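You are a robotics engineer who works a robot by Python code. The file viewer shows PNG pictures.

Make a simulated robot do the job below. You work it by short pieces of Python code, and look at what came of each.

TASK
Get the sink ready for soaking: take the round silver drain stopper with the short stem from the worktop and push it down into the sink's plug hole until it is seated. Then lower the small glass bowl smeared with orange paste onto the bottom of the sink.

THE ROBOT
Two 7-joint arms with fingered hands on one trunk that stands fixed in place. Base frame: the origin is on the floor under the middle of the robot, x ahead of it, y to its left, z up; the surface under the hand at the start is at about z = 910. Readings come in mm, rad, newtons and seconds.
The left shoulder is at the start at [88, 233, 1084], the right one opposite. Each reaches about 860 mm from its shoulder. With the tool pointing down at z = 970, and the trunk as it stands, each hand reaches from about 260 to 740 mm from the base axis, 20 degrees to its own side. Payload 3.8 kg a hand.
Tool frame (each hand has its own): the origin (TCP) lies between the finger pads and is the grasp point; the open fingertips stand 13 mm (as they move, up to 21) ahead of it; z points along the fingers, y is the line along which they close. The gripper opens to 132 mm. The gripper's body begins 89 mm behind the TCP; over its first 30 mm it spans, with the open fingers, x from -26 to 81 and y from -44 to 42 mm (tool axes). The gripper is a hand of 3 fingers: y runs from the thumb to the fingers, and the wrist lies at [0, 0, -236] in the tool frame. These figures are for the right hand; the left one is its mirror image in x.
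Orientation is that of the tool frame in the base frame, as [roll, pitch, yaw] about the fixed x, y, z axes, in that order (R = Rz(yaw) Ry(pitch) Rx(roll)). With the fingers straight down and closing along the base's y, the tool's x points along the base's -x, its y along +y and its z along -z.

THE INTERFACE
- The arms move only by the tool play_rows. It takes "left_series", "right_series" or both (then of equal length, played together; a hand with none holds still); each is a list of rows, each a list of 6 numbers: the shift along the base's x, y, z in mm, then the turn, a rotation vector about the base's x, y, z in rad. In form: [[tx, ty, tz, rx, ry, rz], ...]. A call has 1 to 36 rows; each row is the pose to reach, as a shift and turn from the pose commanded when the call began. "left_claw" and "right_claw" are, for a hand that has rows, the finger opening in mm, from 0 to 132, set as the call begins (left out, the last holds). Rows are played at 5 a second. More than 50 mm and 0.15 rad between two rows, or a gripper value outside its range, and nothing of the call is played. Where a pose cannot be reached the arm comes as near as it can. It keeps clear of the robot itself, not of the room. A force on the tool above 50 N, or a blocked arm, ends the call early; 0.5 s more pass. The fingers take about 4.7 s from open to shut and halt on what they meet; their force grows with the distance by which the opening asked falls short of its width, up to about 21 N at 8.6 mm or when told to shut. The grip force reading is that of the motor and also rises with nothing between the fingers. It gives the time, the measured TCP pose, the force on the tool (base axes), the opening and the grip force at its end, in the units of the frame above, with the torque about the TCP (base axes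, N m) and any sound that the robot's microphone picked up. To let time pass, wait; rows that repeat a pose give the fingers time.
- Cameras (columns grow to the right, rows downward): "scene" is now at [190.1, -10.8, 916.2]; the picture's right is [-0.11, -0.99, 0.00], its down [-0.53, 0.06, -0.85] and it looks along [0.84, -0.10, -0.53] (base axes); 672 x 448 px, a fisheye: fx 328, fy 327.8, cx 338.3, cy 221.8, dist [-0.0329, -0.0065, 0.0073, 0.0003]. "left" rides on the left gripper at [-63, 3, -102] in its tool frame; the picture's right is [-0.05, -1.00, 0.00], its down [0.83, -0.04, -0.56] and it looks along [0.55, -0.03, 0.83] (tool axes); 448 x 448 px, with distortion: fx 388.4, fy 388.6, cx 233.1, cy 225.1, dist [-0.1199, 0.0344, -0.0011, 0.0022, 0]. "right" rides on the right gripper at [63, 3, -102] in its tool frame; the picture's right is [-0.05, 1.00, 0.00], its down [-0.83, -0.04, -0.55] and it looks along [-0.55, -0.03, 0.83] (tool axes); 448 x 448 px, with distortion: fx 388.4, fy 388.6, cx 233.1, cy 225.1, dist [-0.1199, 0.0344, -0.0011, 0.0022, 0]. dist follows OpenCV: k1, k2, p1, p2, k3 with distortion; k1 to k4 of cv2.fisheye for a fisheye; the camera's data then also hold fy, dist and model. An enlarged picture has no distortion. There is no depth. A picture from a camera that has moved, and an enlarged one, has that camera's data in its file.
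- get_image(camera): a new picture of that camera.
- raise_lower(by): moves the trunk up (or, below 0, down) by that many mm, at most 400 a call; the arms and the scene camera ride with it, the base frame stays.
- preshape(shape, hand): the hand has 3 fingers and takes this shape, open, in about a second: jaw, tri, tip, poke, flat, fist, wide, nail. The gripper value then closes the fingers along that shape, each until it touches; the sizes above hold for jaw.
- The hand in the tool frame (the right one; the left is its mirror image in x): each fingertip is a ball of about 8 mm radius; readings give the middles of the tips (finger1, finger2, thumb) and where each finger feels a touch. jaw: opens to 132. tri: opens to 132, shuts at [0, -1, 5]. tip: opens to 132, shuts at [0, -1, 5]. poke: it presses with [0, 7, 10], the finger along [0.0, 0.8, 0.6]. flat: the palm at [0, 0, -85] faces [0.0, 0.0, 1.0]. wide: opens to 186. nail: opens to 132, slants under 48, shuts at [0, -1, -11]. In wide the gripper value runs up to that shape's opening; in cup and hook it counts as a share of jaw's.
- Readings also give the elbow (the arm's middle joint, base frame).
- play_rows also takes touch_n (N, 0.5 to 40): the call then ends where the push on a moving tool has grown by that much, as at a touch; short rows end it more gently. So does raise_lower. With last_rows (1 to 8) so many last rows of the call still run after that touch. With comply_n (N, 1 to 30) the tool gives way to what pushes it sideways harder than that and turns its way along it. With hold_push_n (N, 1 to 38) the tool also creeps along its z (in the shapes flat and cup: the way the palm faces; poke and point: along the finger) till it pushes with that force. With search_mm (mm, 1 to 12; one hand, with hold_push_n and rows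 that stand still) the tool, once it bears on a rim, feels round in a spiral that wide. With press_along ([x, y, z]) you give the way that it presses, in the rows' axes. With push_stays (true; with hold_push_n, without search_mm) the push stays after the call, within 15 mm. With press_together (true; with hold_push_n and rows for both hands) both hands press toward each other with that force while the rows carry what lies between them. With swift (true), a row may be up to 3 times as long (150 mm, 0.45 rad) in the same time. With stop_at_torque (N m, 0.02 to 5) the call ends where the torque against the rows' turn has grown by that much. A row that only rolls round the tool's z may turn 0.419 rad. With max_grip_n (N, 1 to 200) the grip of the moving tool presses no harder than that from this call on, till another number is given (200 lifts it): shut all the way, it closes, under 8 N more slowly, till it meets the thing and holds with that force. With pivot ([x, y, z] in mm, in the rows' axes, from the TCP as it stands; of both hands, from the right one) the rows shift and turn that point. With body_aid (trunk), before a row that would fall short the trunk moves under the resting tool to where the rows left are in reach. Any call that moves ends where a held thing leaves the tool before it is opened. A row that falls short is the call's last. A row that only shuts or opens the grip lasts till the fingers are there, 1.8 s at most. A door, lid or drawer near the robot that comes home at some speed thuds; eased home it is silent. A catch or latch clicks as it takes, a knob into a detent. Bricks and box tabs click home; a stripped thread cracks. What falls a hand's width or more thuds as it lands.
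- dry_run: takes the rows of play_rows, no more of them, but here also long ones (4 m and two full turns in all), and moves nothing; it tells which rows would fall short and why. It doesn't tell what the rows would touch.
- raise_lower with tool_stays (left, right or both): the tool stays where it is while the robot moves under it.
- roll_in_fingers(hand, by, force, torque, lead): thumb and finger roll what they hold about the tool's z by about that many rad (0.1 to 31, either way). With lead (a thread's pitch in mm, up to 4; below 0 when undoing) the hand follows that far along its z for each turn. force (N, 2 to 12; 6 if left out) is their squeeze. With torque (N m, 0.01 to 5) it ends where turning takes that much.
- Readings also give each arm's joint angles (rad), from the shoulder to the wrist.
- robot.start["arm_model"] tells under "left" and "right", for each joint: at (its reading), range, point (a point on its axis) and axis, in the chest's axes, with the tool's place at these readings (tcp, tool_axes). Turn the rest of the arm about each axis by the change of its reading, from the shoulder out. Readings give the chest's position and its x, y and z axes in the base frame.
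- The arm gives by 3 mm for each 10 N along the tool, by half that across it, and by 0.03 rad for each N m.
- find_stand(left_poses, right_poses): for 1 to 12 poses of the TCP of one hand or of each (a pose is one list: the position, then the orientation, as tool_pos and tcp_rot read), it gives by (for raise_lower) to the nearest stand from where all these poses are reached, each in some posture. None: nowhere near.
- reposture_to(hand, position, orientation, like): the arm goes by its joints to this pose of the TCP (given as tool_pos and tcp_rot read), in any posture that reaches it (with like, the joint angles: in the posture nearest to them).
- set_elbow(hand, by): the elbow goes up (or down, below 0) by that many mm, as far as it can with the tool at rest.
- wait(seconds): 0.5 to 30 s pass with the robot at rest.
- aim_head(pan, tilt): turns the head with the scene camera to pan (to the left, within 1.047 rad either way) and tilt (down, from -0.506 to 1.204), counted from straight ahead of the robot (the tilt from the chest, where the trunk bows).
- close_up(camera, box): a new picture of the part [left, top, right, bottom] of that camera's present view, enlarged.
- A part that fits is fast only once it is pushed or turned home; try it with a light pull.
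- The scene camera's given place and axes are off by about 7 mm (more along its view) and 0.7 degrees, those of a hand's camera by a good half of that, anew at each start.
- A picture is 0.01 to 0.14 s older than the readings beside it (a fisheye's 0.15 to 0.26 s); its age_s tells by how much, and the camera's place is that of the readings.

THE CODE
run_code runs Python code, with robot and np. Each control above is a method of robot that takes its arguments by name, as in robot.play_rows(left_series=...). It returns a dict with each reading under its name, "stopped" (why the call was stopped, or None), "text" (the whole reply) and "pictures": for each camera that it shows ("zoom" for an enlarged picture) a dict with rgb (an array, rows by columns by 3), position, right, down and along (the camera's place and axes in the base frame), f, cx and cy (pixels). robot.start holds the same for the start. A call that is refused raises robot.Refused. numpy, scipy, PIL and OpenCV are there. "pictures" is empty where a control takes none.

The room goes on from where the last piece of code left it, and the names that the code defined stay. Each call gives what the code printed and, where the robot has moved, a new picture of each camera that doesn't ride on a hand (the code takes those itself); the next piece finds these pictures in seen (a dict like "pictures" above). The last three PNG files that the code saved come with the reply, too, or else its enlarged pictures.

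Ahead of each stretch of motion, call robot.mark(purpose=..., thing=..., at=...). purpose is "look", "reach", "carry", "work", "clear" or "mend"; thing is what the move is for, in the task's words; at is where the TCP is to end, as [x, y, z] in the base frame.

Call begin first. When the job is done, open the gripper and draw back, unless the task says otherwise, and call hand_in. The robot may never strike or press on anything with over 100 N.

Request:
begin()

```text
The code runs in /workdir/runs/start0.
clock: 0.0
left_tool_pos: [480.9, 163.1, 1117.0]
left_tcp_rot: [3.14, -0.001, 3.141]
left_contact_force: [-1.2, 0.1, -0.4]
left_ft_torque: [-0.03, 0.02, 0.0]
left_gripper_width: 131.9
left_grip_force: 0.1
left_shape: jaw
left_fingertips: [[-11.9, 74.5, 4.5], [11.7, 74.5, 4.8], [0.0, -75.1, 3.5]]
left_joint angles: [2.337, 1.121, -1.107, 1.571, -1.15, 2.011, -0.457]
left_elbow: [337.8, 389.0, 1215.4]
right_tool_pos: [533.5, -177.7, 1088.5]
right_tcp_rot: [3.141, 0.001, 3.142]
right_contact_force: [-0.4, 0.1, 0.2]
right_ft_torque: [0.03, 0.02, -0.03]
right_gripper_width: 131.9
right_grip_force: 0.0
right_shape: jaw
right_fingertips: [[11.9, 74.0, 4.5], [-11.6, 74.4, 5.2], [-0.2, -74.6, 4.2]]
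right_joint angles: [2.236, 1.061, -1.077, 1.415, -1.306, 2.011, 2.525]
right_elbow: [357.4, -378.8, 1190.3]
trunk travel left (down, up): [-371.0, 110.0]
chest position: [43.1, 0.0, 1071.2]
chest axes: [[0.89, -0.0002, -0.456], [0.0002, 1.0, 0.0], [0.456, -0.0001, 0.89]]
head pan, tilt: [-0.112, 0.56]
at 0 s; pictures: scene
```

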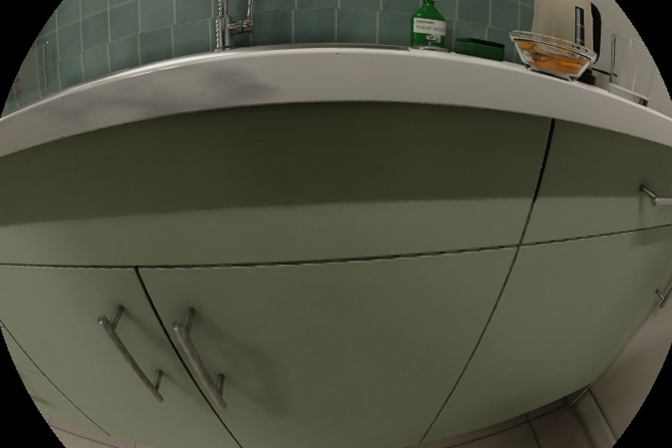

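```python
from PIL import Image
import cv2, json
def save(p,name,scale=2):
    im=Image.fromarray(np.asarray(p['rgb']).astype(np.uint8))
    im=im.resize((im.width*scale,im.height*scale),Image.LANCZOS); im.save(name)
print(robot.start.keys())
print(robot.start['arm_model'])
L0=robot.get_image(camera='left')['pictures']['left']
R0=robot.get_image(camera='right')['pictures']['right']
S0=robot.get_image(camera='scene')['pictures']['scene']
for p in (L0,R0,S0): print({k:v for k,v in p.items() if k!='rgb'})
save(L0,'l.png');save(R0,'r.png');save(S0,'s.png')
```

```text
dict_keys(['stopped', 'text', 'clock', 'left_tool_pos', 'left_tcp_rot', 'left_contact_force', 'left_ft_torque', 'left_gripper_width', 'left_grip_force', 'left_shape', 'left_fingertips', 'left_joint angles', 'left_elbow', 'right_tool_pos', 'right_tcp_rot', 'right_contact_force', 'right_ft_torque', 'right_gripper_width', 'right_grip_force', 'right_shape', 'right_fingertips', 'right_joint angles', 'right_elbow', 'trunk travel left (down, up)', 'chest position', 'chest axes', 'head pan, tilt', 'pictures', 'arm_model'])
{'left': {'at': [2.33647, 1.11963, -1.10724, 1.5701, -1.14965, 2.00992, -0.4571], 'range': [[-1.15192, 2.96706], [-0.40143, 2.56563], [-2.56563, 2.56563], [0.03491, 2.51327], [-2.86234, 2.86234], [-2.00713, 2.00713], [-3.00197, 3.00197]], 'point': [[20.0, 173.9, 0.0], [34.7, 232.7, 33.0], [82.3, 286.7, 97.6], [198.1, 388.7, 264.9], [228.1, 327.9, 338.0], [260.8, 163.6, 451.5], [285.9, 163.6, 402.6]], 'axis': [[0.0, -0.9553, -0.2955], [-0.693, -0.213, 0.6887], [-0.492, -0.5585, -0.6678], [0.8555, -0.1679, -0.4898], [-0.1617, 0.812, -0.5608], [0.7986, 0.4415, 0.4089], [-0.4559, 0.0003, 0.89]], 'slides': [False, False, False, False, False, False, False], 'tcp': [368.5, 163.5, 241.2], 'tool_axes': [[-0.89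, -0.0002, -0.4559], [0.0, 1.0, -0.0004], [0.4559, -0.0003, -0.89]]}, 'right': {'at': [2.23507, 1.06046, -1.076, 1.41546, -1.30551, 2.00992, 2.52584], 'range': [[-1.15192, 2.96706], [-0.40143, 2.56563], [-2.56563, 2.56563], [0.03491, 2.51327], [-2.86234, 2.86234], [-2.00713, 2.00713], [-3.00197, 3.00197]], 'point': [[20.0, -173.9, 0.0], [36.1, -233.2, 31.5], [91.2, -284.1, 92.5], [225.5, -378.4, 250.3], [267.1, -327.2, 325.1], [321.9, -177.7, 450.0], [347.1, -177.7, 401.1]], 'axis': [[0.0, -0.9553, 0.2955], [0.6164, -0.2327, -0.7522], [0.5705, -0.5265, 0.6304], [-0.8002, -0.1835, 0.5709], [0.271, 0.7386, 0.6172], [-0.7261, 0.5779, -0.3727], [0.4568, 0.0001, -0.8896]], 'slides': [False, False, False, False, False, False, False], 'tcp': [429.9, -177.7, 239.7], 'tool_axes': [[-0.8896, 0.0003, -0.4568], [0.0002, 1.0, 0.0003], [0.4568, 0.0001, -0.8896]]}}
{'position': array([ 542.8,  166.3, 1218.4]), 'right': array([ 0.0528, -0.9987, -0.0024]), 'down': array([-0.8304, -0.0453,  0.5553]), 'along': array([-0.5546, -0.0274, -0.8317]), 'f': 388.4, 'cx': 233.1, 'cy': 225.1, 'fy': 388.6, 'dist': array([-0.1199,  0.0344, -0.0011,  0.0022,  0.    ]), 'model': 'radial', 'age_s': 0.127}
{'position': array([ 470.7, -174.7, 1190.1]), 'right': array([5.290e-02, 9.986e-01, 2.000e-04]), 'down': array([ 0.8301, -0.044 ,  0.5559]), 'along': array([ 0.5552, -0.0292, -0.8312]), 'f': 388.4, 'cx': 233.1, 'cy': 225.1, 'fy': 388.6, 'dist': array([-0.1199,  0.0344, -0.0011,  0.0022,  0.    ]), 'model': 'radial', 'age_s': 0.123}
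{'position': array([190.1, -10.8, 916.2]), 'right': array([-0.1123, -0.9937,  0.    ]), 'down': array([-0.5284,  0.0597, -0.8469]), 'along': array([ 0.8415, -0.0951, -0.5318]), 'f': 328.0, 'cx': 338.3, 'cy': 221.8, 'fy': 327.8, 'dist': array([-0.0329, -0.0065,  0.0073,  0.0003]), 'model': 'fisheye', 'age_s': 0.214}
at 0 s; pictures: l.png, r.png, s.png
```

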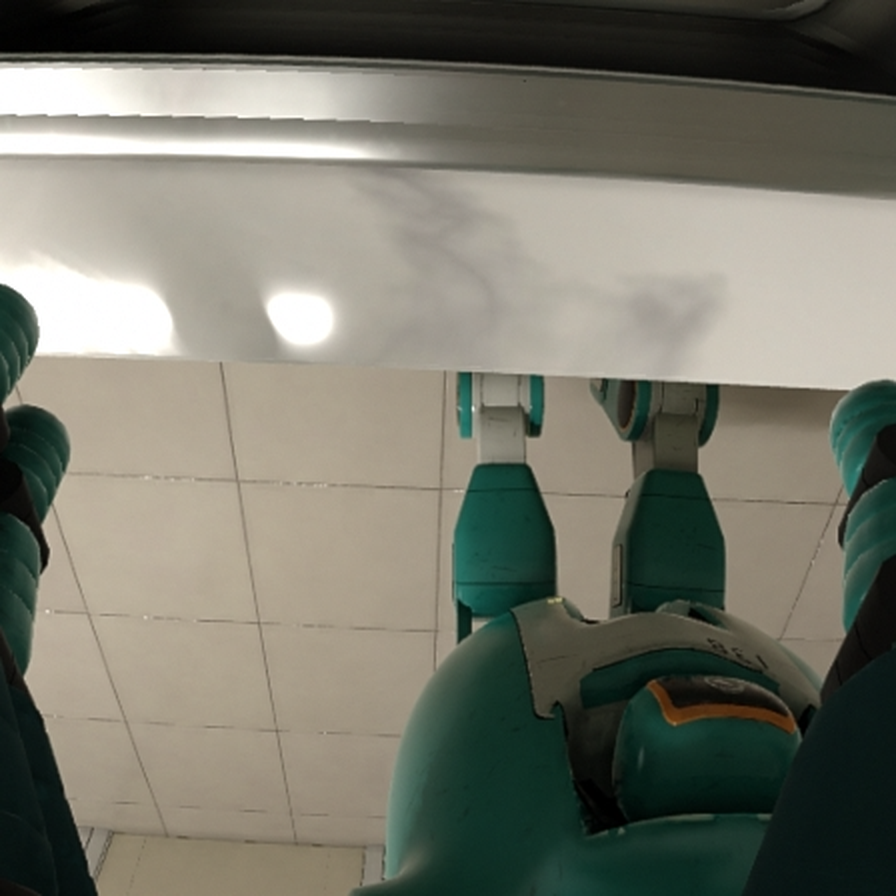

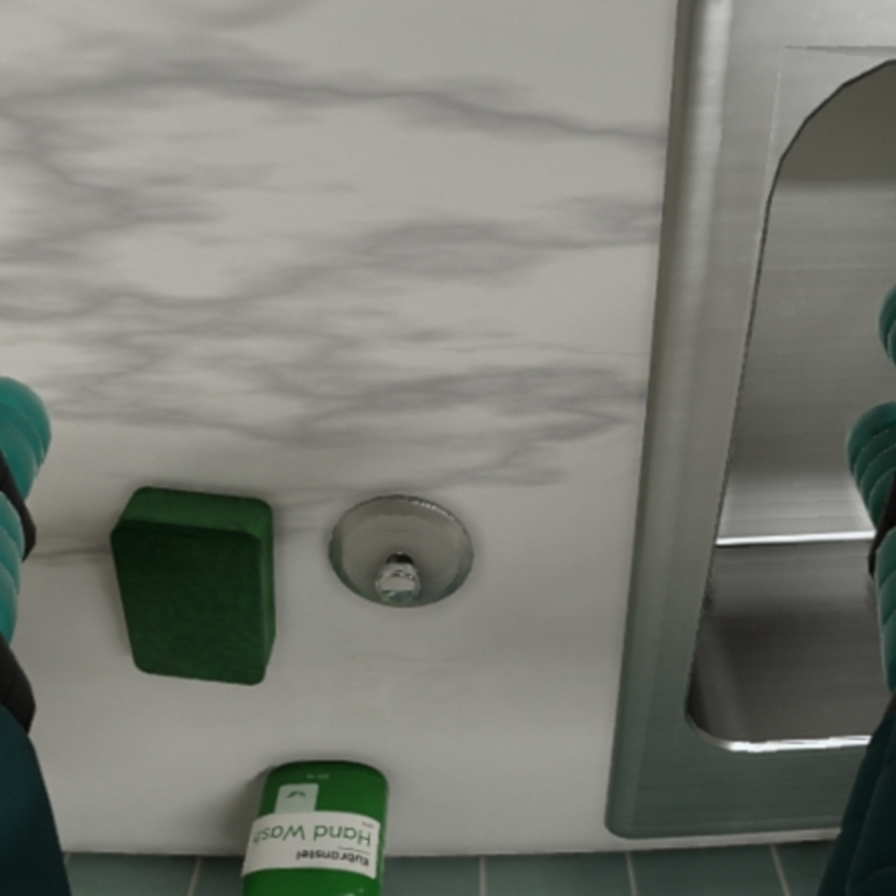

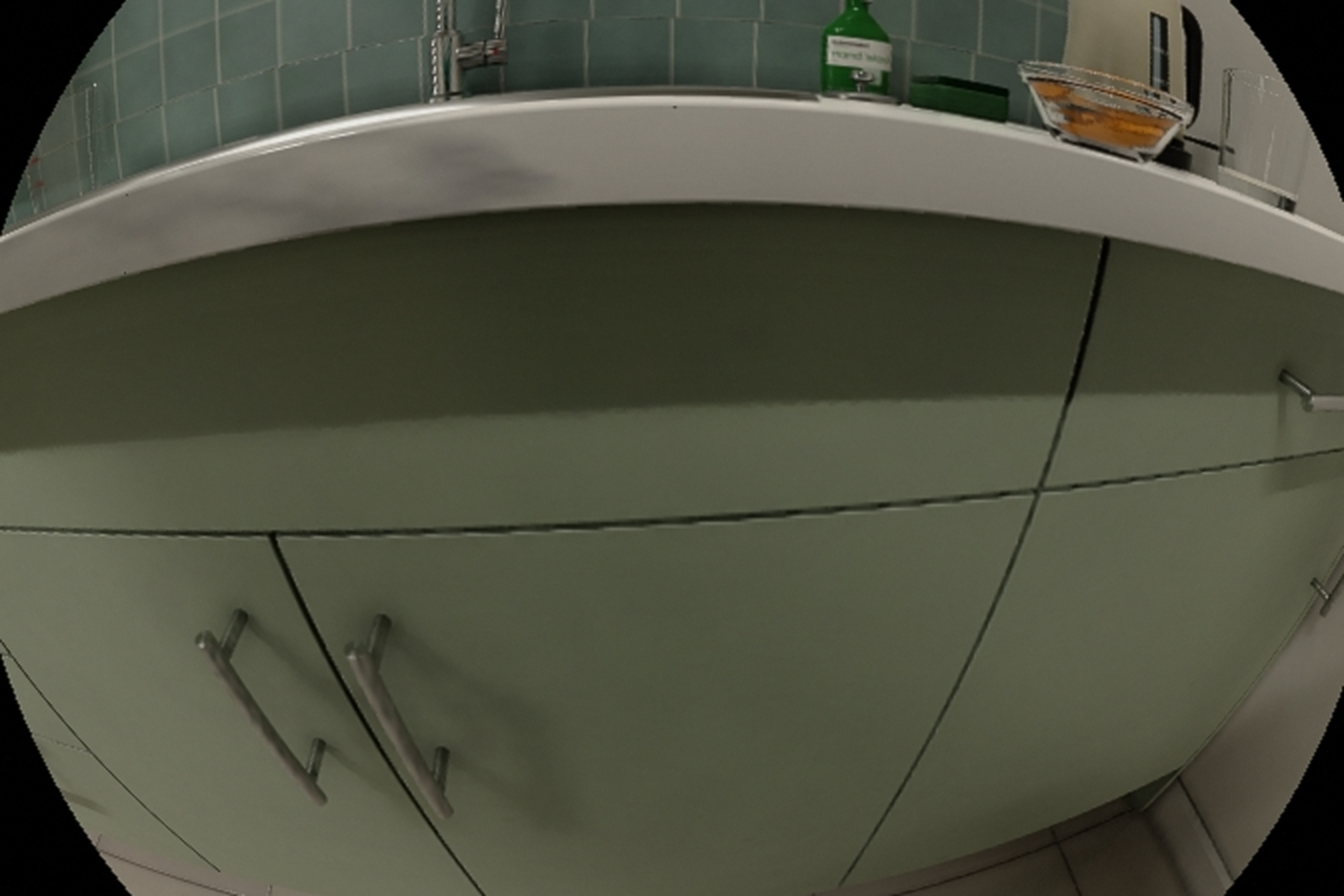

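```python
from scipy.spatial.transform import Rotation as Rot
np.set_printoptions(precision=3,suppress=True)
def ray(p,u,v):
    fx=p['f'];fy=p.get('fy',fx)
    K=np.array([[fx,0,p['cx']],[0,fy,p['cy']],[0,0,1.]])
    pt=np.array([[[u,v]]],float)
    m=p.get('model')
    if m=='fisheye': x,y=cv2.fisheye.undistortPoints(pt,K,np.array(p['dist'],float))[0,0]
    elif p.get('dist') is not None: x,y=cv2.undistortPoints(pt,K,np.array(p['dist'],float))[0,0]
    else: x,y=(u-p['cx'])/fx,(v-p['cy'])/fy
    d=x*np.array(p['right'])+y*np.array(p['down'])+np.array(p['along'])
    return np.array(p['position'],float),d/np.linalg.norm(d)
def onz(p,u,v,z):
    o,d=ray(p,u,v); return o+d*(z-o[2])/d[2]
def proj(p,P):
    P=np.atleast_2d(np.array(P,float))-np.array(p['position'])
    c=np.stack([P@np.array(p['right']),P@np.array(p['down']),P@np.array(p['along'])],1)
    fx=p['f'];fy=p.get('fy',fx)
    K=np.array([[fx,0,p['cx']],[0,fy,p['cy']],[0,0,1.]])
    if p.get('model')=='fisheye': return cv2.fisheye.projectPoints(c[:,None,:],np.zeros(3),np.zeros(3),K,np.array(p['dist'],float))[0][:,0]
    D=np.array(p['dist'],float) if p.get('dist') is not None else np.zeros(5)
    return cv2.projectPoints(c,np.zeros(3),np.zeros(3),K,D)[0][:,0]
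def tri(obs):
    A=np.zeros((3,3));b=np.zeros(3)
    rs=[ray(*o) for o in obs]
    for o,d in rs:
        M=np.eye(3)-np.outer(d,d);A+=M;b+=M@o
    P=np.linalg.solve(A,b)
    return P,[np.linalg.norm(np.cross(P-o,d)) for o,d in rs]
for n,(u,v) in dict(sl=(165,275),sr=(237,275),snear=(200,247),sfar=(200,303),sinkrim=(322,200),sinkin=(372,200),sinkfar=(400,372),sinknear=(447,30),wall=(250,427),bottle=(160,381)).items():
    print(n,onz(R0,u,v,912))
print(onz(L0,233,187,910),onz(L0,233,84,910),onz(L0,233,36,912))
Z1=robot.close_up(camera='right',box=[150,230,250,330])['pictures']['zoom']
Z2=robot.close_up(camera='scene',box=[395,10,475,70])['pictures']['zoom']
Z3=robot.close_up(camera='scene',box=[490,0,660,120])['pictures']['zoom']
for z,n in ((Z1,'z1'),(Z2,'z2'),(Z3,'z3')):
    print({k:v for k,v in z.items() if k!='rgb'},z['rgb'].shape); save(z,n+'.png',1 if z['rgb'].shape[1]>600 else 2)
```

```text
sl [ 709.933 -252.076  912.   ]
sr [ 713.264 -183.798  912.   ]
snear [ 678.47  -215.367  912.   ]
sfar [ 748.481 -222.601  912.   ]
sinkrim [ 635.369 -109.481  912.   ]
sinkin [637.448 -67.134 912.   ]
sinkfar [881.445   6.074 912.   ]
sinknear [506.34  -32.466 912.   ]
wall [ 995.098 -179.184  912.   ]
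bottle [ 880.108 -285.768  912.   ]
[378.147 158.408 910.   ] [468.786 163.28  910.   ] [504.207 165.213 912.   ]
{'position': array([ 470.7, -174.7, 1190.1]), 'right': array([0.053, 0.999, 0.   ]), 'down': array([ 0.83 , -0.044,  0.556]), 'along': array([ 0.555, -0.029, -0.831]), 'f': 1711.1, 'cx': 372.8, 'cy': -21.8, 'age_s': 0.123} (448, 448, 3)
{'position': array([190.1, -10.8, 916.2]), 'right': array([-0.112, -0.994,  0.   ]), 'down': array([-0.528,  0.06 , -0.847]), 'along': array([ 0.842, -0.095, -0.532]), 'f': 1911.2, 'cx': -363.9, 'cy': 1626.1, 'age_s': 0.214} (672, 672, 3)
{'position': array([190.1, -10.8, 916.2]), 'right': array([-0.112, -0.994,  0.   ]), 'down': array([-0.528,  0.06 , -0.847]), 'along': array([ 0.842, -0.095, -0.532]), 'f': 374.9, 'cx': -132.2, 'cy': 803.9, 'age_s': 0.214} (672, 672, 3)
at 0 s; pictures: z1.png, z2.png, z3.png
```

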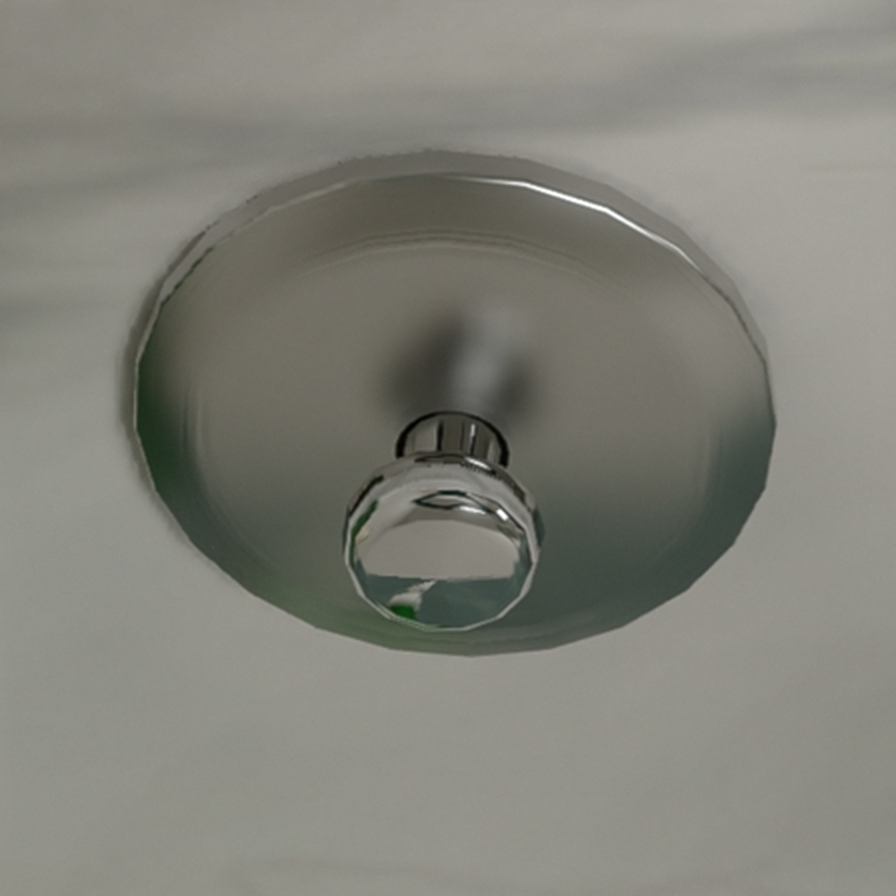

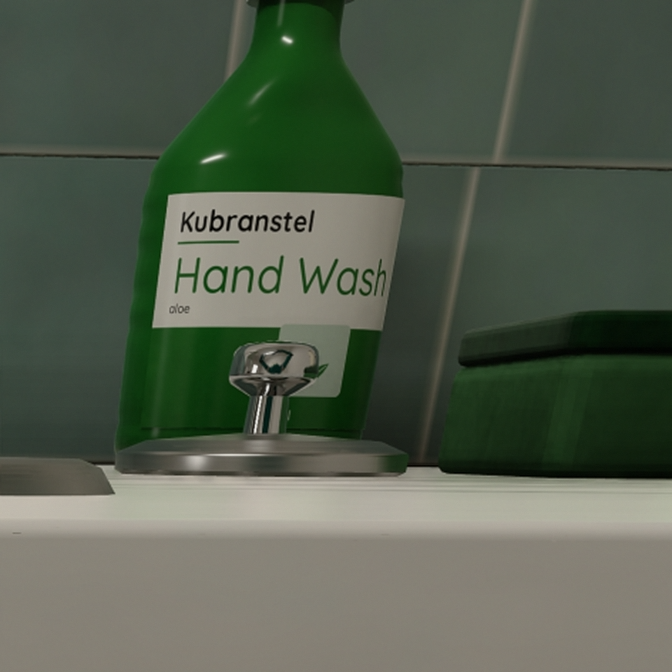

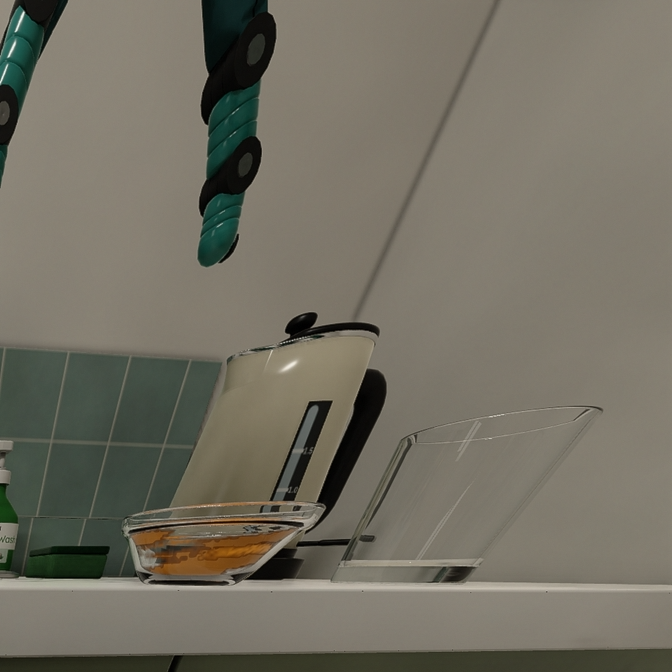

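```python
Z4=robot.close_up(camera='scene',box=[100,0,400,100])['pictures']['zoom']
Z5=robot.close_up(camera='scene',box=[500,20,610,90])['pictures']['zoom']
Z6=robot.close_up(camera='right',box=[300,0,448,448])['pictures']['zoom']
for z,n in ((Z4,'z1'),(Z5,'z2'),(Z6,'z3')):
    print({k:v for k,v in z.items() if k in('f','cx','cy')},z['rgb'].shape); save(z,n+'.png',2)
print(onz(S0,222,48,915), ray(S0,222,48))
print(proj(L0,[190,-11,916]))
for P in ([712,-218,935],[690,165,745],[690,100,745],[760,165,745]):
  for hand in('right','left'):
    r=robot.find_stand(**{hand+'_poses':[P+[np.pi,0,np.pi]]}); print(P,hand,r['text'])
```

```text
{'f': 466.1, 'cx': 563.6, 'cy': 690.9} (672, 672, 3)
{'f': 763.9, 'cx': -445.8, 'cy': 932.9} (672, 672, 3)
{'f': 362.6, 'cx': 209.5, 'cy': 224.4} (448, 448, 3)
[-7132.069 -1719.523   915.   ] (array([190.1, -10.8, 916.2]), array([0.974, 0.227, 0.   ]))
[[366.921 336.8  ]]
[712, -218, 935] right by: None
[712, -218, 935] left by: None
[690, 165, 745] right by: None
[690, 165, 745] left by: -200.0
[690, 100, 745] right by: None
[690, 100, 745] left by: -200.0
[760, 165, 745] right by: None
[760, 165, 745] left by: None
at 0 s; pictures: scene, z1.png, z2.png, z3.png
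```

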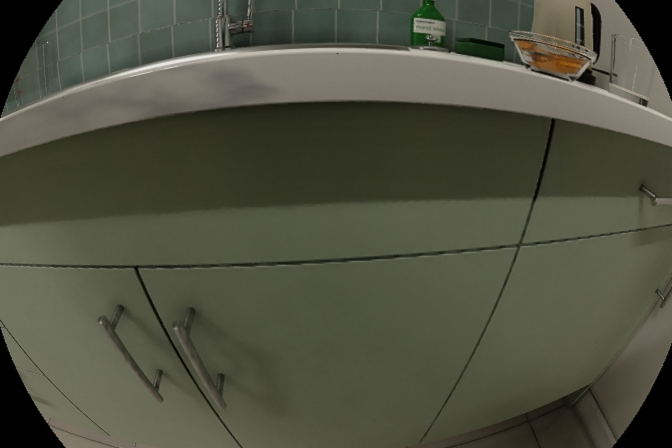

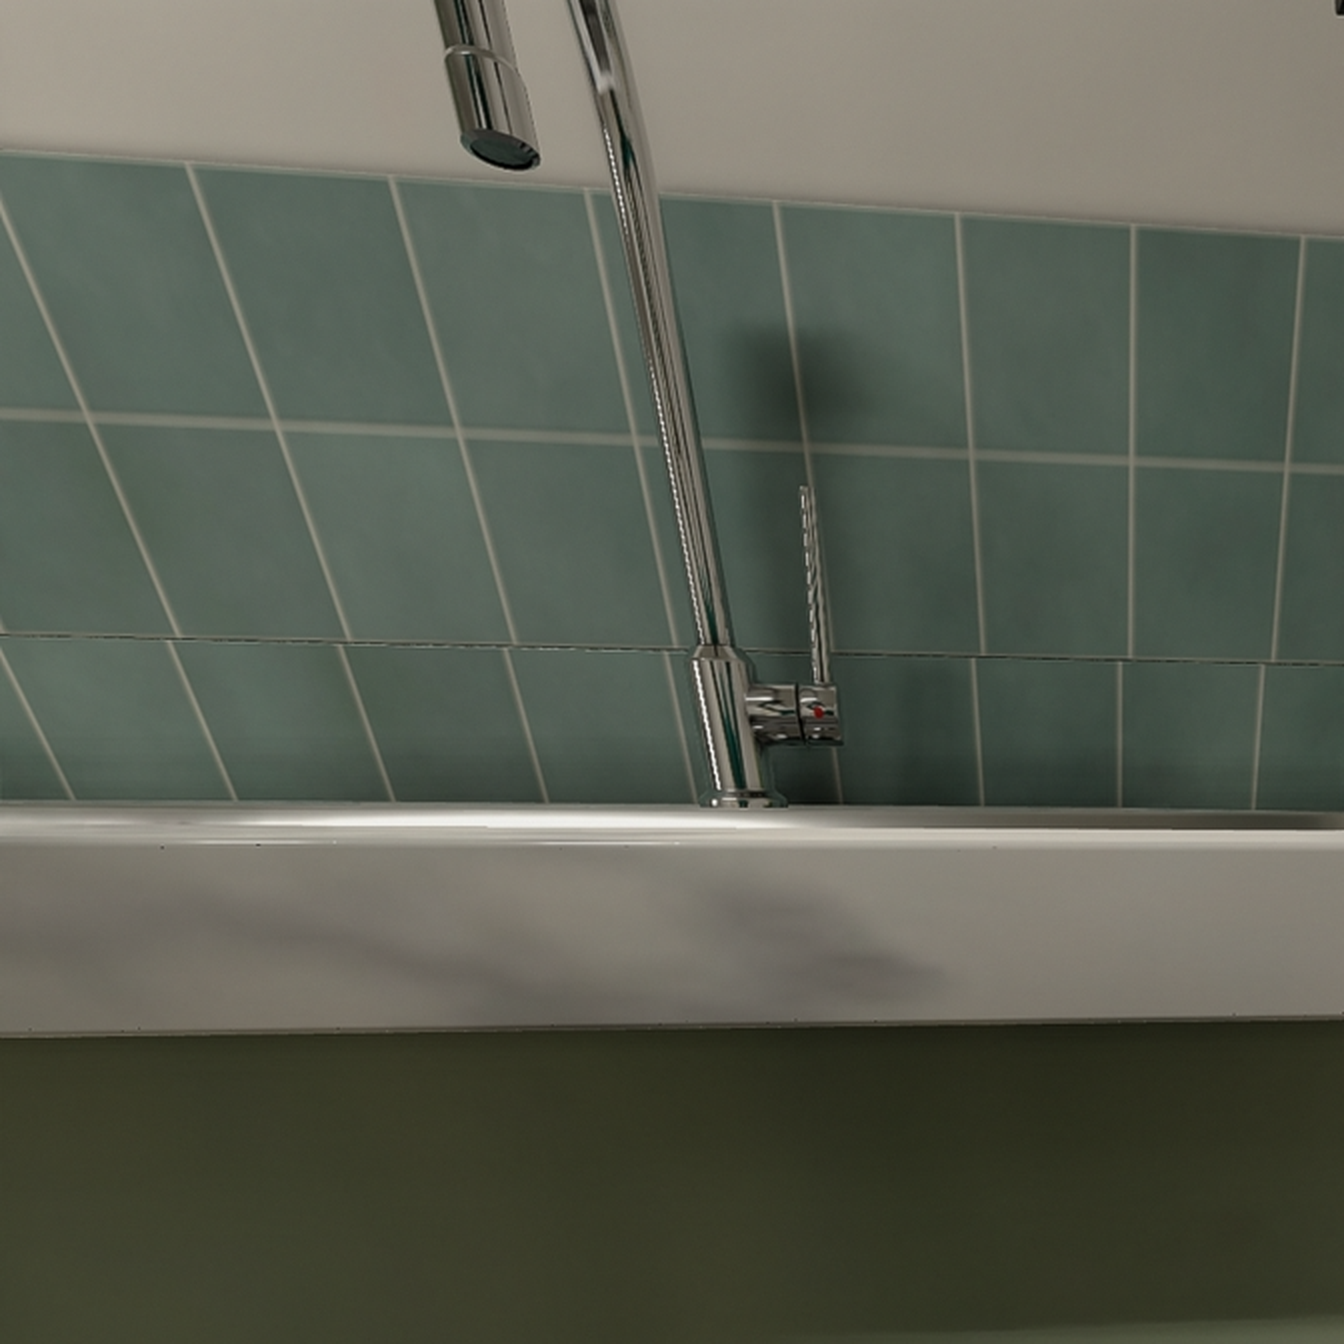

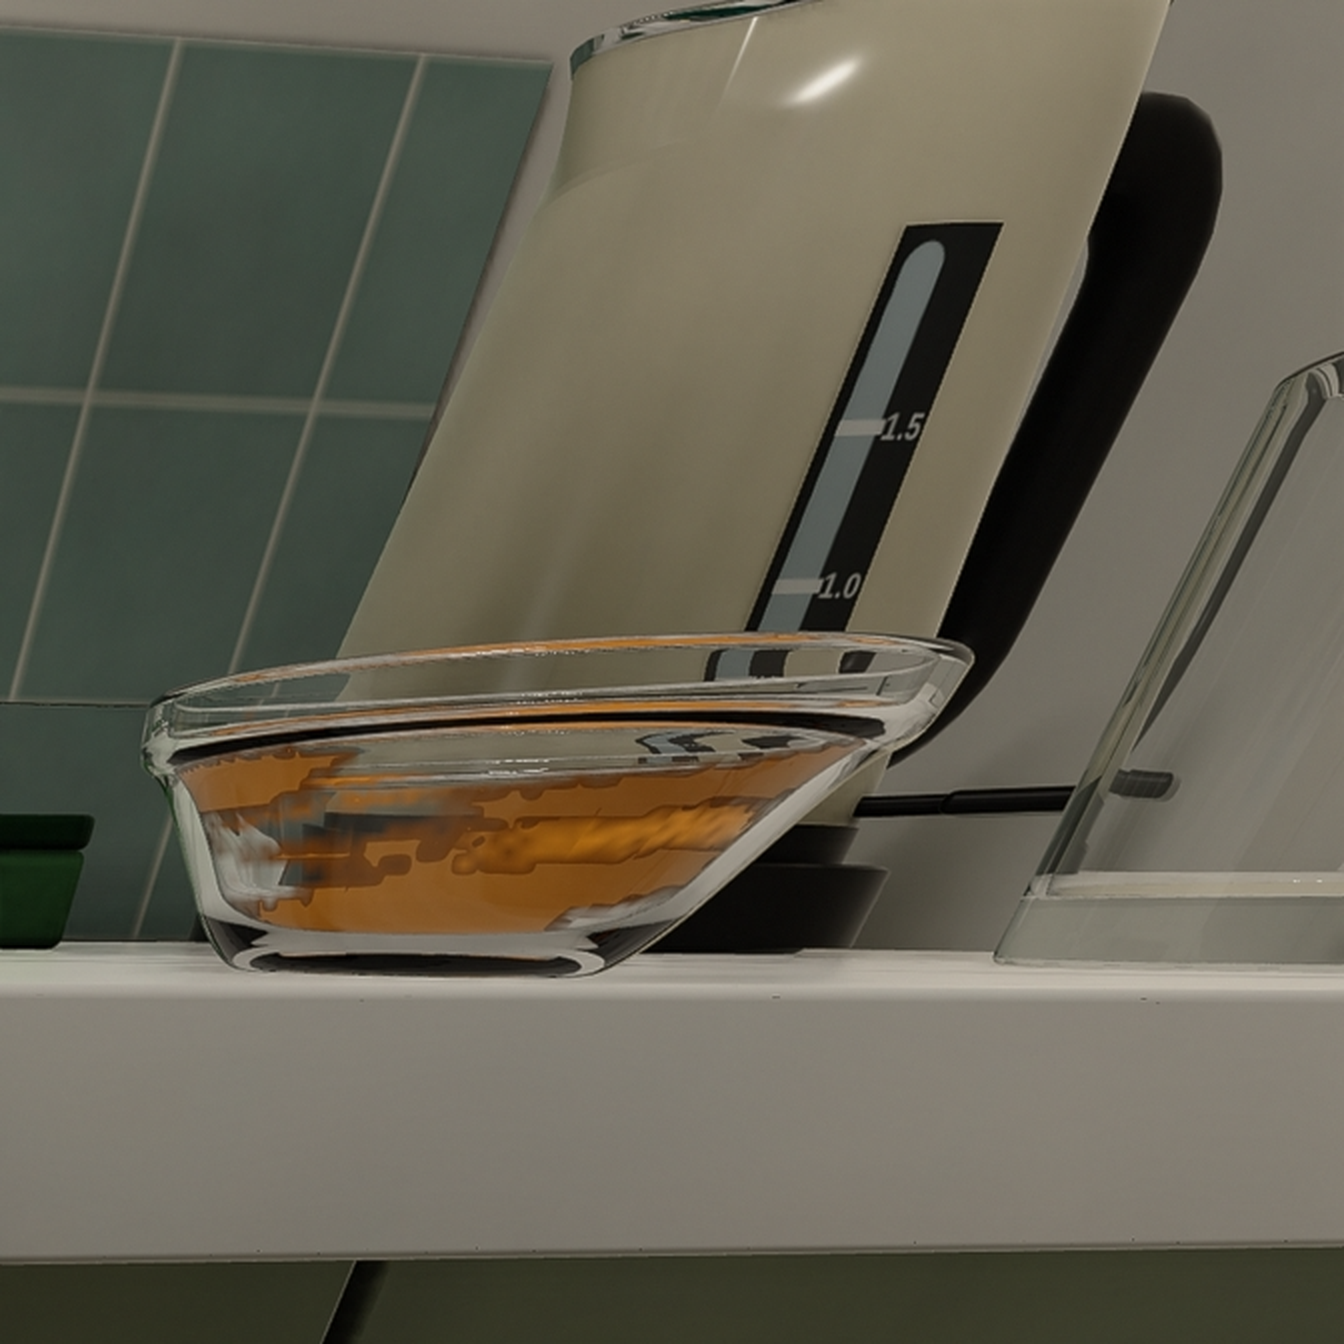

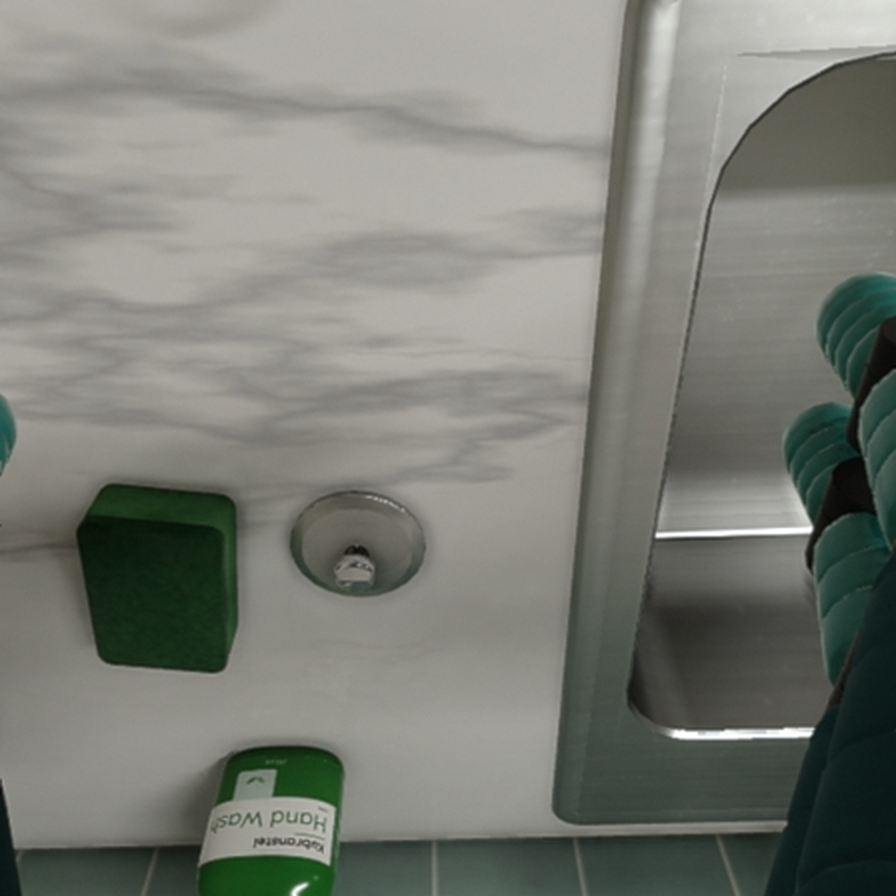

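```python
def onplane(p,u,v,ax,val):
    o,d=ray(p,u,v); return o+d*(val-o[ax])/d[ax]
print('far bottom',onplane(R0,400,270,0,878),onplane(R0,400,270,0,860))
print('tap base',onplane(Z4,372,402,0,925))
print('spout',onplane(Z4,250,75,1,160))
print('knob top',tri([(Z1,221,279),(Z2,279,343)]))
print('stem base',tri([(Z1,226,226),(Z2,262,434)]))
for n,(u,v) in dict(l=(116,462),r=(407,462),bot=(260,475),edge_top=(260,456),kl=(229,378),kr=(318,378),kbot=(268,396),ktop=(279,343),sl=(246,415),sr=(285,415)).items():
    o,d=ray(Z2,u,v); t=np.hypot(712-190,-218+11)/np.hypot(d[0],d[1]); print(n,o+d*t)
AM=robot.start['arm_model']
def fk(hand,q,cp,ca):
    m=AM[hand]; ca=np.array(ca).T; cp=np.array(cp)
    Rm=np.eye(3);t=np.zeros(3);pts=[]
    for i in range(7):
        p=np.array(m['point'][i]);a=np.array(m['axis'][i]);a=a/np.linalg.norm(a)
        pts.append(Rm@p+t)
        Ri=Rot.from_rotvec(a*(q[i]-m['at'][i])).as_matrix()
        t=t+Rm@(p-Ri@p);Rm=Rm@Ri
    tcp=Rm@np.array(m['tcp'])+t;T=Rm@np.array(m['tool_axes']).T
    return ca@tcp+cp,ca@T,np.array([ca@p+cp for p in pts])
st=robot.start
for h in('left','right'):
    print(fk(h,st[h+'_joint angles'],st['chest position'],st['chest axes']))
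Z7=robot.close_up(camera='scene',box=[0,0,672,200])['pictures']['zoom'];save(Z7,'z1.png',2)
Z8=robot.close_up(camera='left',box=[0,0,448,100])['pictures']['zoom'];save(Z8,'z2.png',2)
```

```text
far bottom [878.     68.321 729.407] [860.     57.581 749.767]
tap base [925.    156.344 912.045]
spout [ 747.914  160.    1119.011]
knob top (array([ 713.442, -220.574,  933.198]), [np.float64(2.170593525464629), np.float64(2.1705935254644904)])
stem base (array([ 715.607, -220.839,  914.907]), [np.float64(1.920006770288054), np.float64(1.920006770287983)])
l [ 722.462 -189.472  908.716]
r [ 697.119 -252.182  908.963]
bot [ 710.484 -221.83   906.136]
edge_top [ 710.73  -221.221  910.063]
kl [ 714.31  -212.138  925.878]
kr [ 706.685 -230.965  925.781]
kbot [ 710.806 -221.033  922.246]
ktop [ 710.538 -221.697  932.72 ]
sl [ 712.449 -216.918  918.43 ]
sr [ 709.085 -225.248  918.42 ]
(array([ 480.925,  164.036, 1118.165]), array([[-1.   , -0.001,  0.001],
       [-0.001,  1.   ,  0.001],
       [-0.001,  0.001, -1.   ]]), array([[  60.935,  173.896, 1062.08 ],
       [  89.074,  232.687, 1084.757],
       [ 160.817,  286.77 , 1120.576],
       [ 339.992,  388.982, 1216.768],
       [ 399.976,  328.196, 1268.223],
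       [ 480.758,  163.917, 1354.444],
       [ 480.848,  163.968, 1299.477]]))
(array([ 535.013, -178.375, 1088.73 ]), array([[-1.   ,  0.001,  0.001],
       [ 0.001,  1.   , -0.001],
       [-0.001, -0.001, -1.   ]]), array([[  60.865, -173.904, 1062.08 ],
       [  89.542, -233.206, 1082.791],
       [ 166.344, -284.151, 1112.022],
       [ 357.717, -378.558, 1191.369],
       [ 428.89 , -327.426, 1238.982],
       [ 534.757, -178.022, 1325.145],
       [ 534.894, -178.104, 1270.132]]))
at 0 s; pictures: z1.png, z2.png
```

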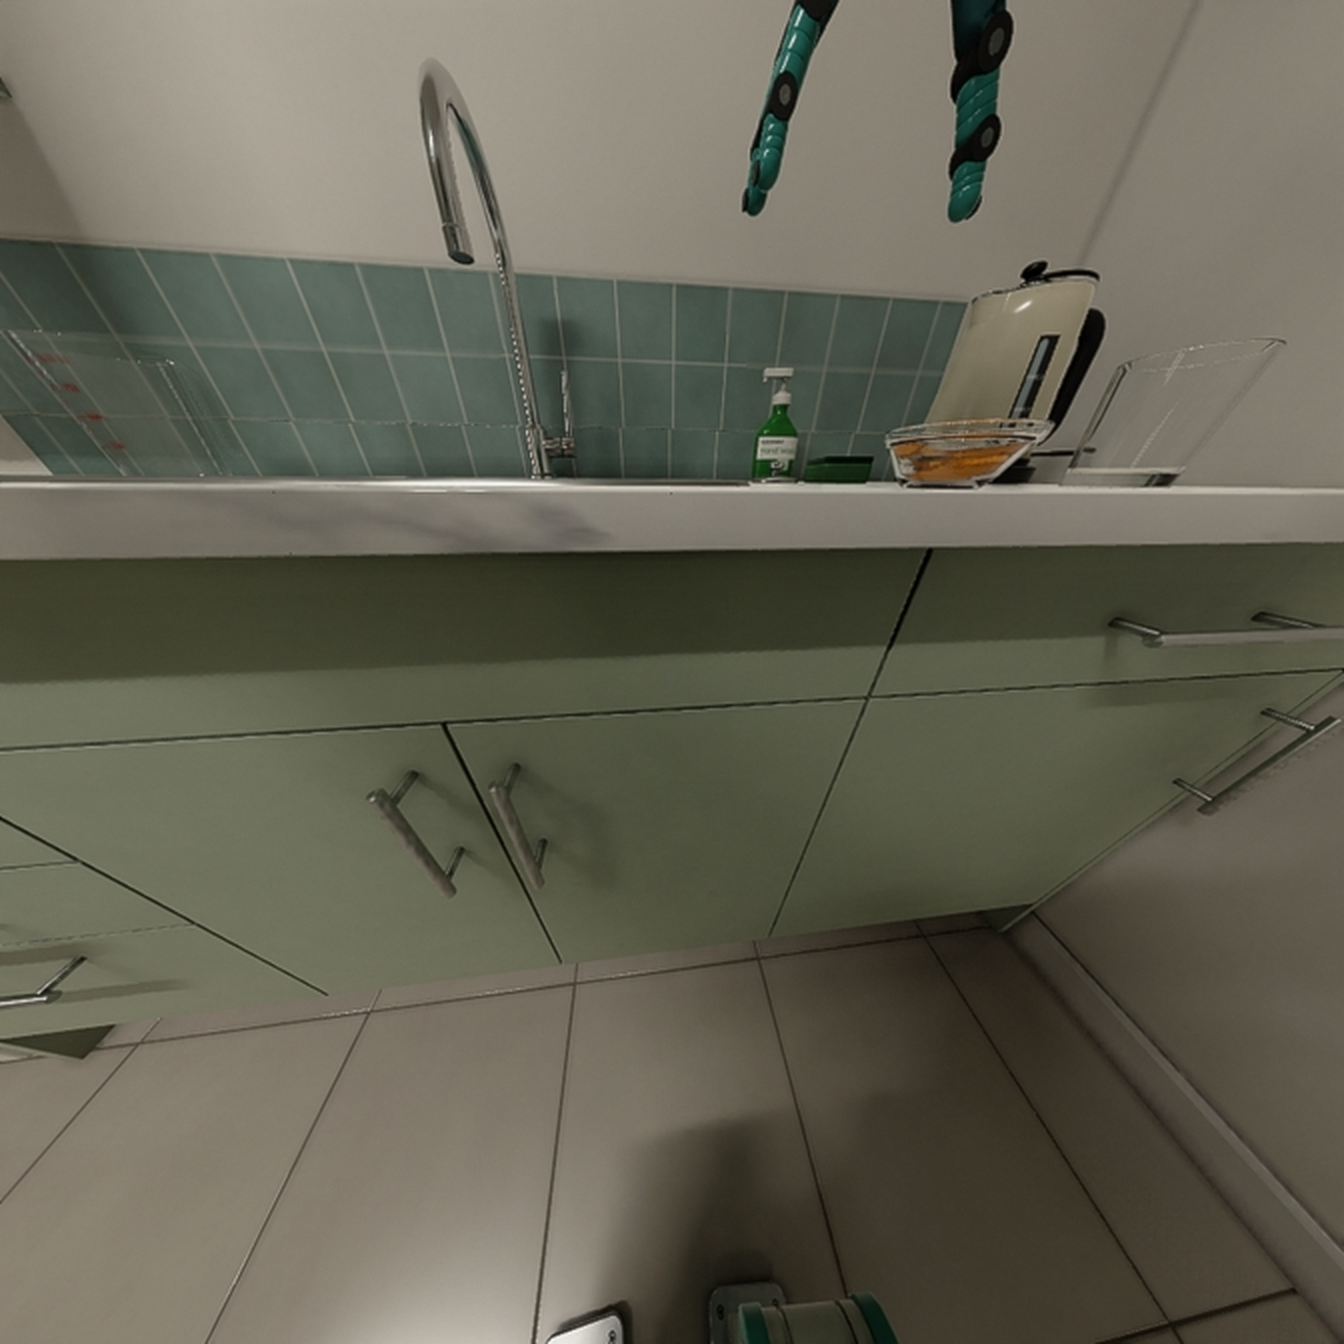

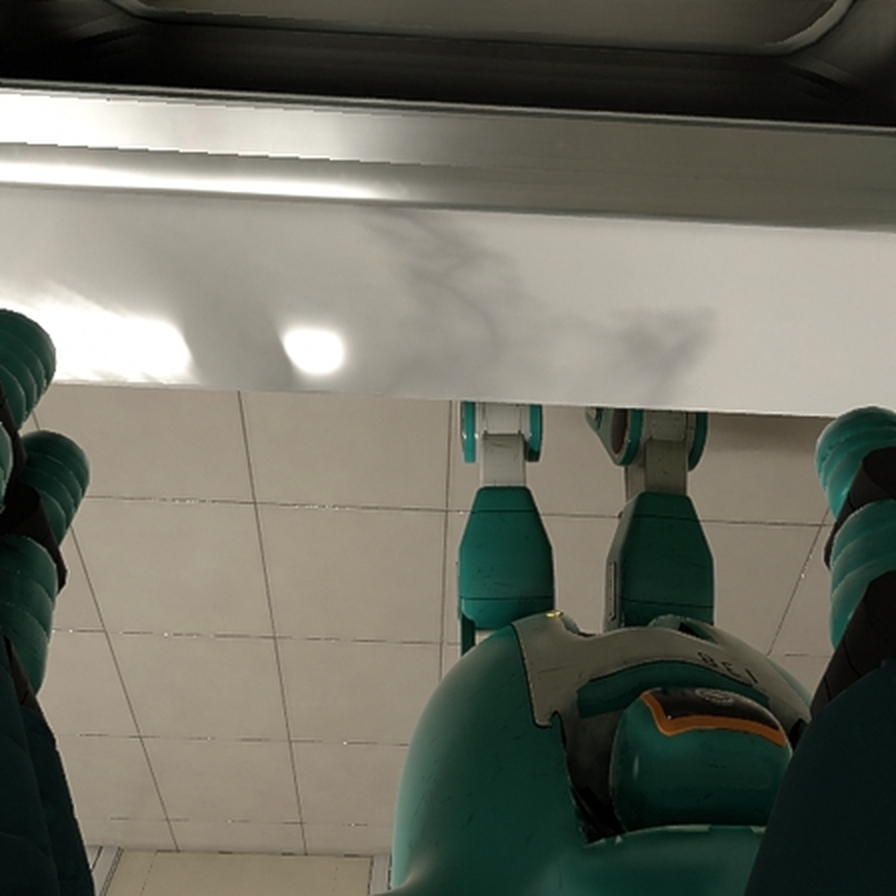

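```python
import time
t0=time.time()
def eul(R): return list(Rot.from_matrix(R).as_euler('xyz'))
def Rof(e): return Rot.from_euler('xyz',e).as_matrix()
RD=np.diag([-1.,1,-1])
def ori(az,tilt,spin=0):
    # tool z leans by tilt toward the azimuth az; spin about the tool z (degrees)
    return (Rot.from_euler('z',az,degrees=True)*Rot.from_euler('y',-tilt,degrees=True)).as_matrix()@RD@Rot.from_euler('z',spin,degrees=True).as_matrix()
for z in (750,930):
  for x in (660,680,700,720,740,760):
    r=robot.find_stand(right_poses=[[x,-233,z]+eul(ori(0,0))]); print(z,x,r['text'],round(time.time()-t0,1))
```

```text
750 660 by: -200.0 0.1
750 680 by: -200.0 0.3
750 700 by: -200.0 0.4
750 720 by: None 0.5
750 740 by: None 0.6
750 760 by: None 0.8
930 660 by: 0.0 0.9
930 680 by: None 1.1
930 700 by: None 1.2
930 720 by: None 1.4
930 740 by: None 1.5
930 760 by: None 1.7
at 0 s; pictures: scene
```

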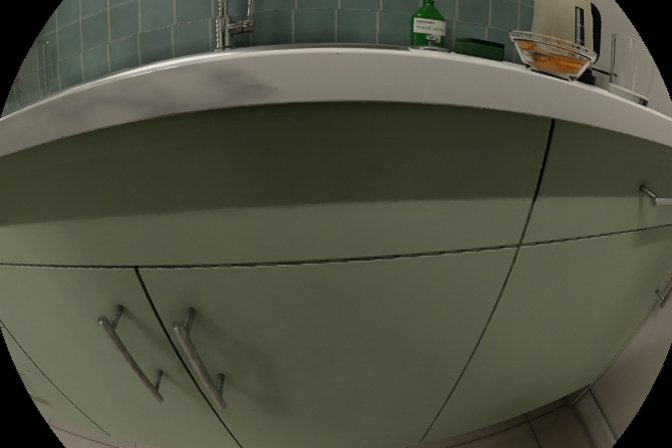

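```python
cur={h:(np.array(st[h+'_tool_pos'],float),Rof(st[h+'_tcp_rot'])) for h in('left','right')}
def rel(h,P,R):
    p0,R0_=cur[h]; return list(np.array(P,float)-p0)+list(Rot.from_matrix(R@R0_.T).as_rotvec())
def dry(h,poses):
    try: return robot.dry_run(**{h+'_series':[rel(h,P,R) for P,R in poses]})['text']
    except robot.Refused as e: return 'refused '+str(e)
print(dry('right',[([660,-233,750],ori(0,0))]))
print(dry('right',[([690,-233,750],ori(0,0))]))
print(dry('right',[([713,-220,930],ori(0,0))]))
for t in (20,30,40):
    print(t,dry('right',[([713,-220,930],ori(0,t)),([650,100,980],ori(30,t)),([693,158,750],ori(33,t))]))
for z in (500,700,900,1080,1200):
  out=[]
  for x in range(840,1080,20):
    r=robot.find_stand(right_poses=[[x,-233,z]+eul(ori(0,89))]); out.append((x,r['by']))
  print(z,out)
```

```text
every row is in reach
right fingertips at the last pose, as now bent (base frame): [[648.0, -159.0, 744.0], [672.0, -159.0, 744.0], [660.0, -308.0, 746.0]]
every row is in reach
right fingertips at the last pose, as now bent (base frame): [[678.0, -159.0, 744.0], [702.0, -159.0, 744.0], [690.0, -308.0, 746.0]]
right hand would fall short: row 1 (row 1: the arm is stretched; short by 10.0 mm and 0.0 rad; no clear posture reaches the last pose from here; it does with the tool turned by [0.0, -0.262, 0.0] rad about the base axes; with body_aid the robot looks for a place from which the rows are in reach)
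right fingertips at the last pose, as now bent (base frame): [[701.0, -146.0, 924.0], [725.0, -146.0, 924.0], [713.0, -295.0, 926.0]]
20 right hand would fall short: row 3 (row 3: the arm is stretched; short by 60.0 mm and 0.017 rad; the last pose is in reach with the trunk moved by -100.0 mm; with body_aid the robot looks for a place from which the rows are in reach)
right fingertips at the last pose, as now bent (base frame): [[645.0, 215.0, 741.0], [664.0, 227.0, 749.0], [735.0, 96.0, 746.0]]
30 every row is in reach
right fingertips at the last pose, as now bent (base frame): [[646.0, 216.0, 739.0], [664.0, 227.0, 751.0], [736.0, 96.0, 746.0]]
40 every row is in reach
right fingertips at the last pose, as now bent (base frame): [[648.0, 217.0, 738.0], [664.0, 227.0, 753.0], [736.0, 96.0, 746.0]]
500 [(840, -300.0), (860, -300.0), (880, -300.0), (900, -300.0), (920, -300.0), (940, None), (960, None), (980, None), (1000, None), (1020, None), (1040, None), (1060, None)]
700 [(840, -300.0), (860, -300.0), (880, -300.0), (900, -300.0), (920, -300.0), (940, -300.0), (960, -300.0), (980, -300.0), (1000, None), (1020, None), (1040, None), (1060, None)]
900 [(840, -100.0), (860, -200.0), (880, -300.0), (900, -300.0), (920, -300.0), (940, -300.0), (960, -300.0), (980, None), (1000, None), (1020, None), (1040, None), (1060, None)]
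1080 [(840, -100.0), (860, -100.0), (880, -100.0), (900, -100.0), (920, -100.0), (940, None), (960, None), (980, None), (1000, None), (1020, None), (1040, None), (1060, None)]
1200 [(840, 0.0), (860, 0.0), (880, 0.0), (900, 0.0), (920, None), (940, None), (960, None), (980, None), (1000, None), (1020, None), (1040, None), (1060, None)]
at 0 s; pictures: scene
```

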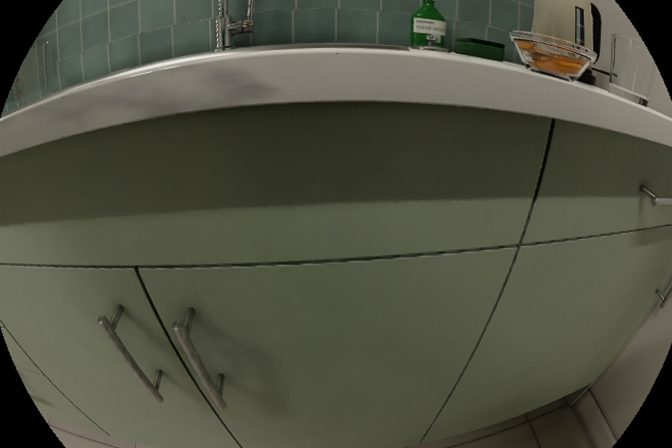

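```python
from scipy.spatial.transform import Slerp
from scipy.interpolate import CubicSpline, PchipInterpolator
def path(h,poses,step=35,astep=0.11,minrows=2):
    """smooth rows through poses from the commanded pose, eased at both ends"""
    Ps=np.array([cur[h][0]]+[np.array(p[0],float) for p in poses]); Rs=Rot.from_matrix([cur[h][1]]+[p[1] for p in poses])
    seg=[max(np.linalg.norm(Ps[i+1]-Ps[i])/step,(Rs[i+1]*Rs[i].inv()).magnitude()/astep,1e-3) for i in range(len(poses))]
    s=np.r_[0,np.cumsum(seg)]; f=PchipInterpolator(s,Ps); sl=Slerp(s,Rs)
    n=max(minrows,int(np.ceil(s[-1]*1.2)))
    w=np.ones(n)
    if n>=5: w[0]=w[-1]=0.45; w[1]=w[-2]=0.85
    u=np.minimum(np.cumsum(w)/w.sum()*s[-1],s[-1])
    return [(f(x),sl(x).as_matrix()) for x in u]
last=None
def show(r,h):
    print('stopped',r['stopped'],'clock',r['clock'])
    for k in('tool_pos','tcp_rot','contact_force','ft_torque','gripper_width','grip_force','fingertips','joint angles','elbow'): print(' ',k,r[h+'_'+k])
    print('  chest',r['chest position'],r['chest axes'][0])
def go(h,pp,claw=None,**kw):
    global last
    a={h+'_series':[[float(x) for x in rel(h,P,R)] for P,R in pp]}
    if claw is not None: a[h+'_claw']=claw
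    r=robot.play_rows(**a,**kw); last=r
    if r['stopped'] is None and 'hold_push_n' not in kw and 'comply_n' not in kw: cur[h]=(np.array(pp[-1][0],float),pp[-1][1])
    else: cur[h]=(np.array(r[h+'_tool_pos'],float),Rof(r[h+'_tcp_rot']))
    show(r,h); return r
print('jug dir',ray(Z7,110,236))
PL=[570,320,1110];RL=ori(-30,58)
pp=path('left',[(PL,RL)]); print(len(pp)); t=dry('left',pp); print(t)
if t.startswith('every'):
    robot.mark(purpose='look',thing="the sink's plug hole",at=PL)
    r=go('left',pp)
    L1=robot.get_image(camera='left')['pictures']['left']; save(L1,'l.png')
```

```text
jug dir (array([190.1, -10.8, 916.2]), array([0.718, 0.696, 0.004]))
13
every row is in reach
left fingertips at the last pose, as now bent (base frame): [[615.0, 379.0, 1118.0], [604.0, 386.0, 1097.0], [534.0, 254.0, 1108.0]]
stopped None clock 3.0
  tool_pos [568.6, 320.3, 1110.3]
  tcp_rot [-3.138, 1.015, 2.618]
  contact_force [0.2, 0.4, -0.6]
  ft_torque [0.0, -0.01, -0.03]
  gripper_width 131.9
  grip_force 0.0
  fingertips [[-11.9, 74.5, 4.5], [11.7, 74.5, 4.8], [0.0, -75.1, 3.5]]
  joint angles [1.953, 1.97, -1.164, 1.969, -1.171, 0.733, -1.587]
  elbow [130.9, 539.5, 1172.5]
  chest [43.1, 0.6, 1070.0] [0.8895, 0.0, -0.457]
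at 3 s; pictures: scene, l.png
```

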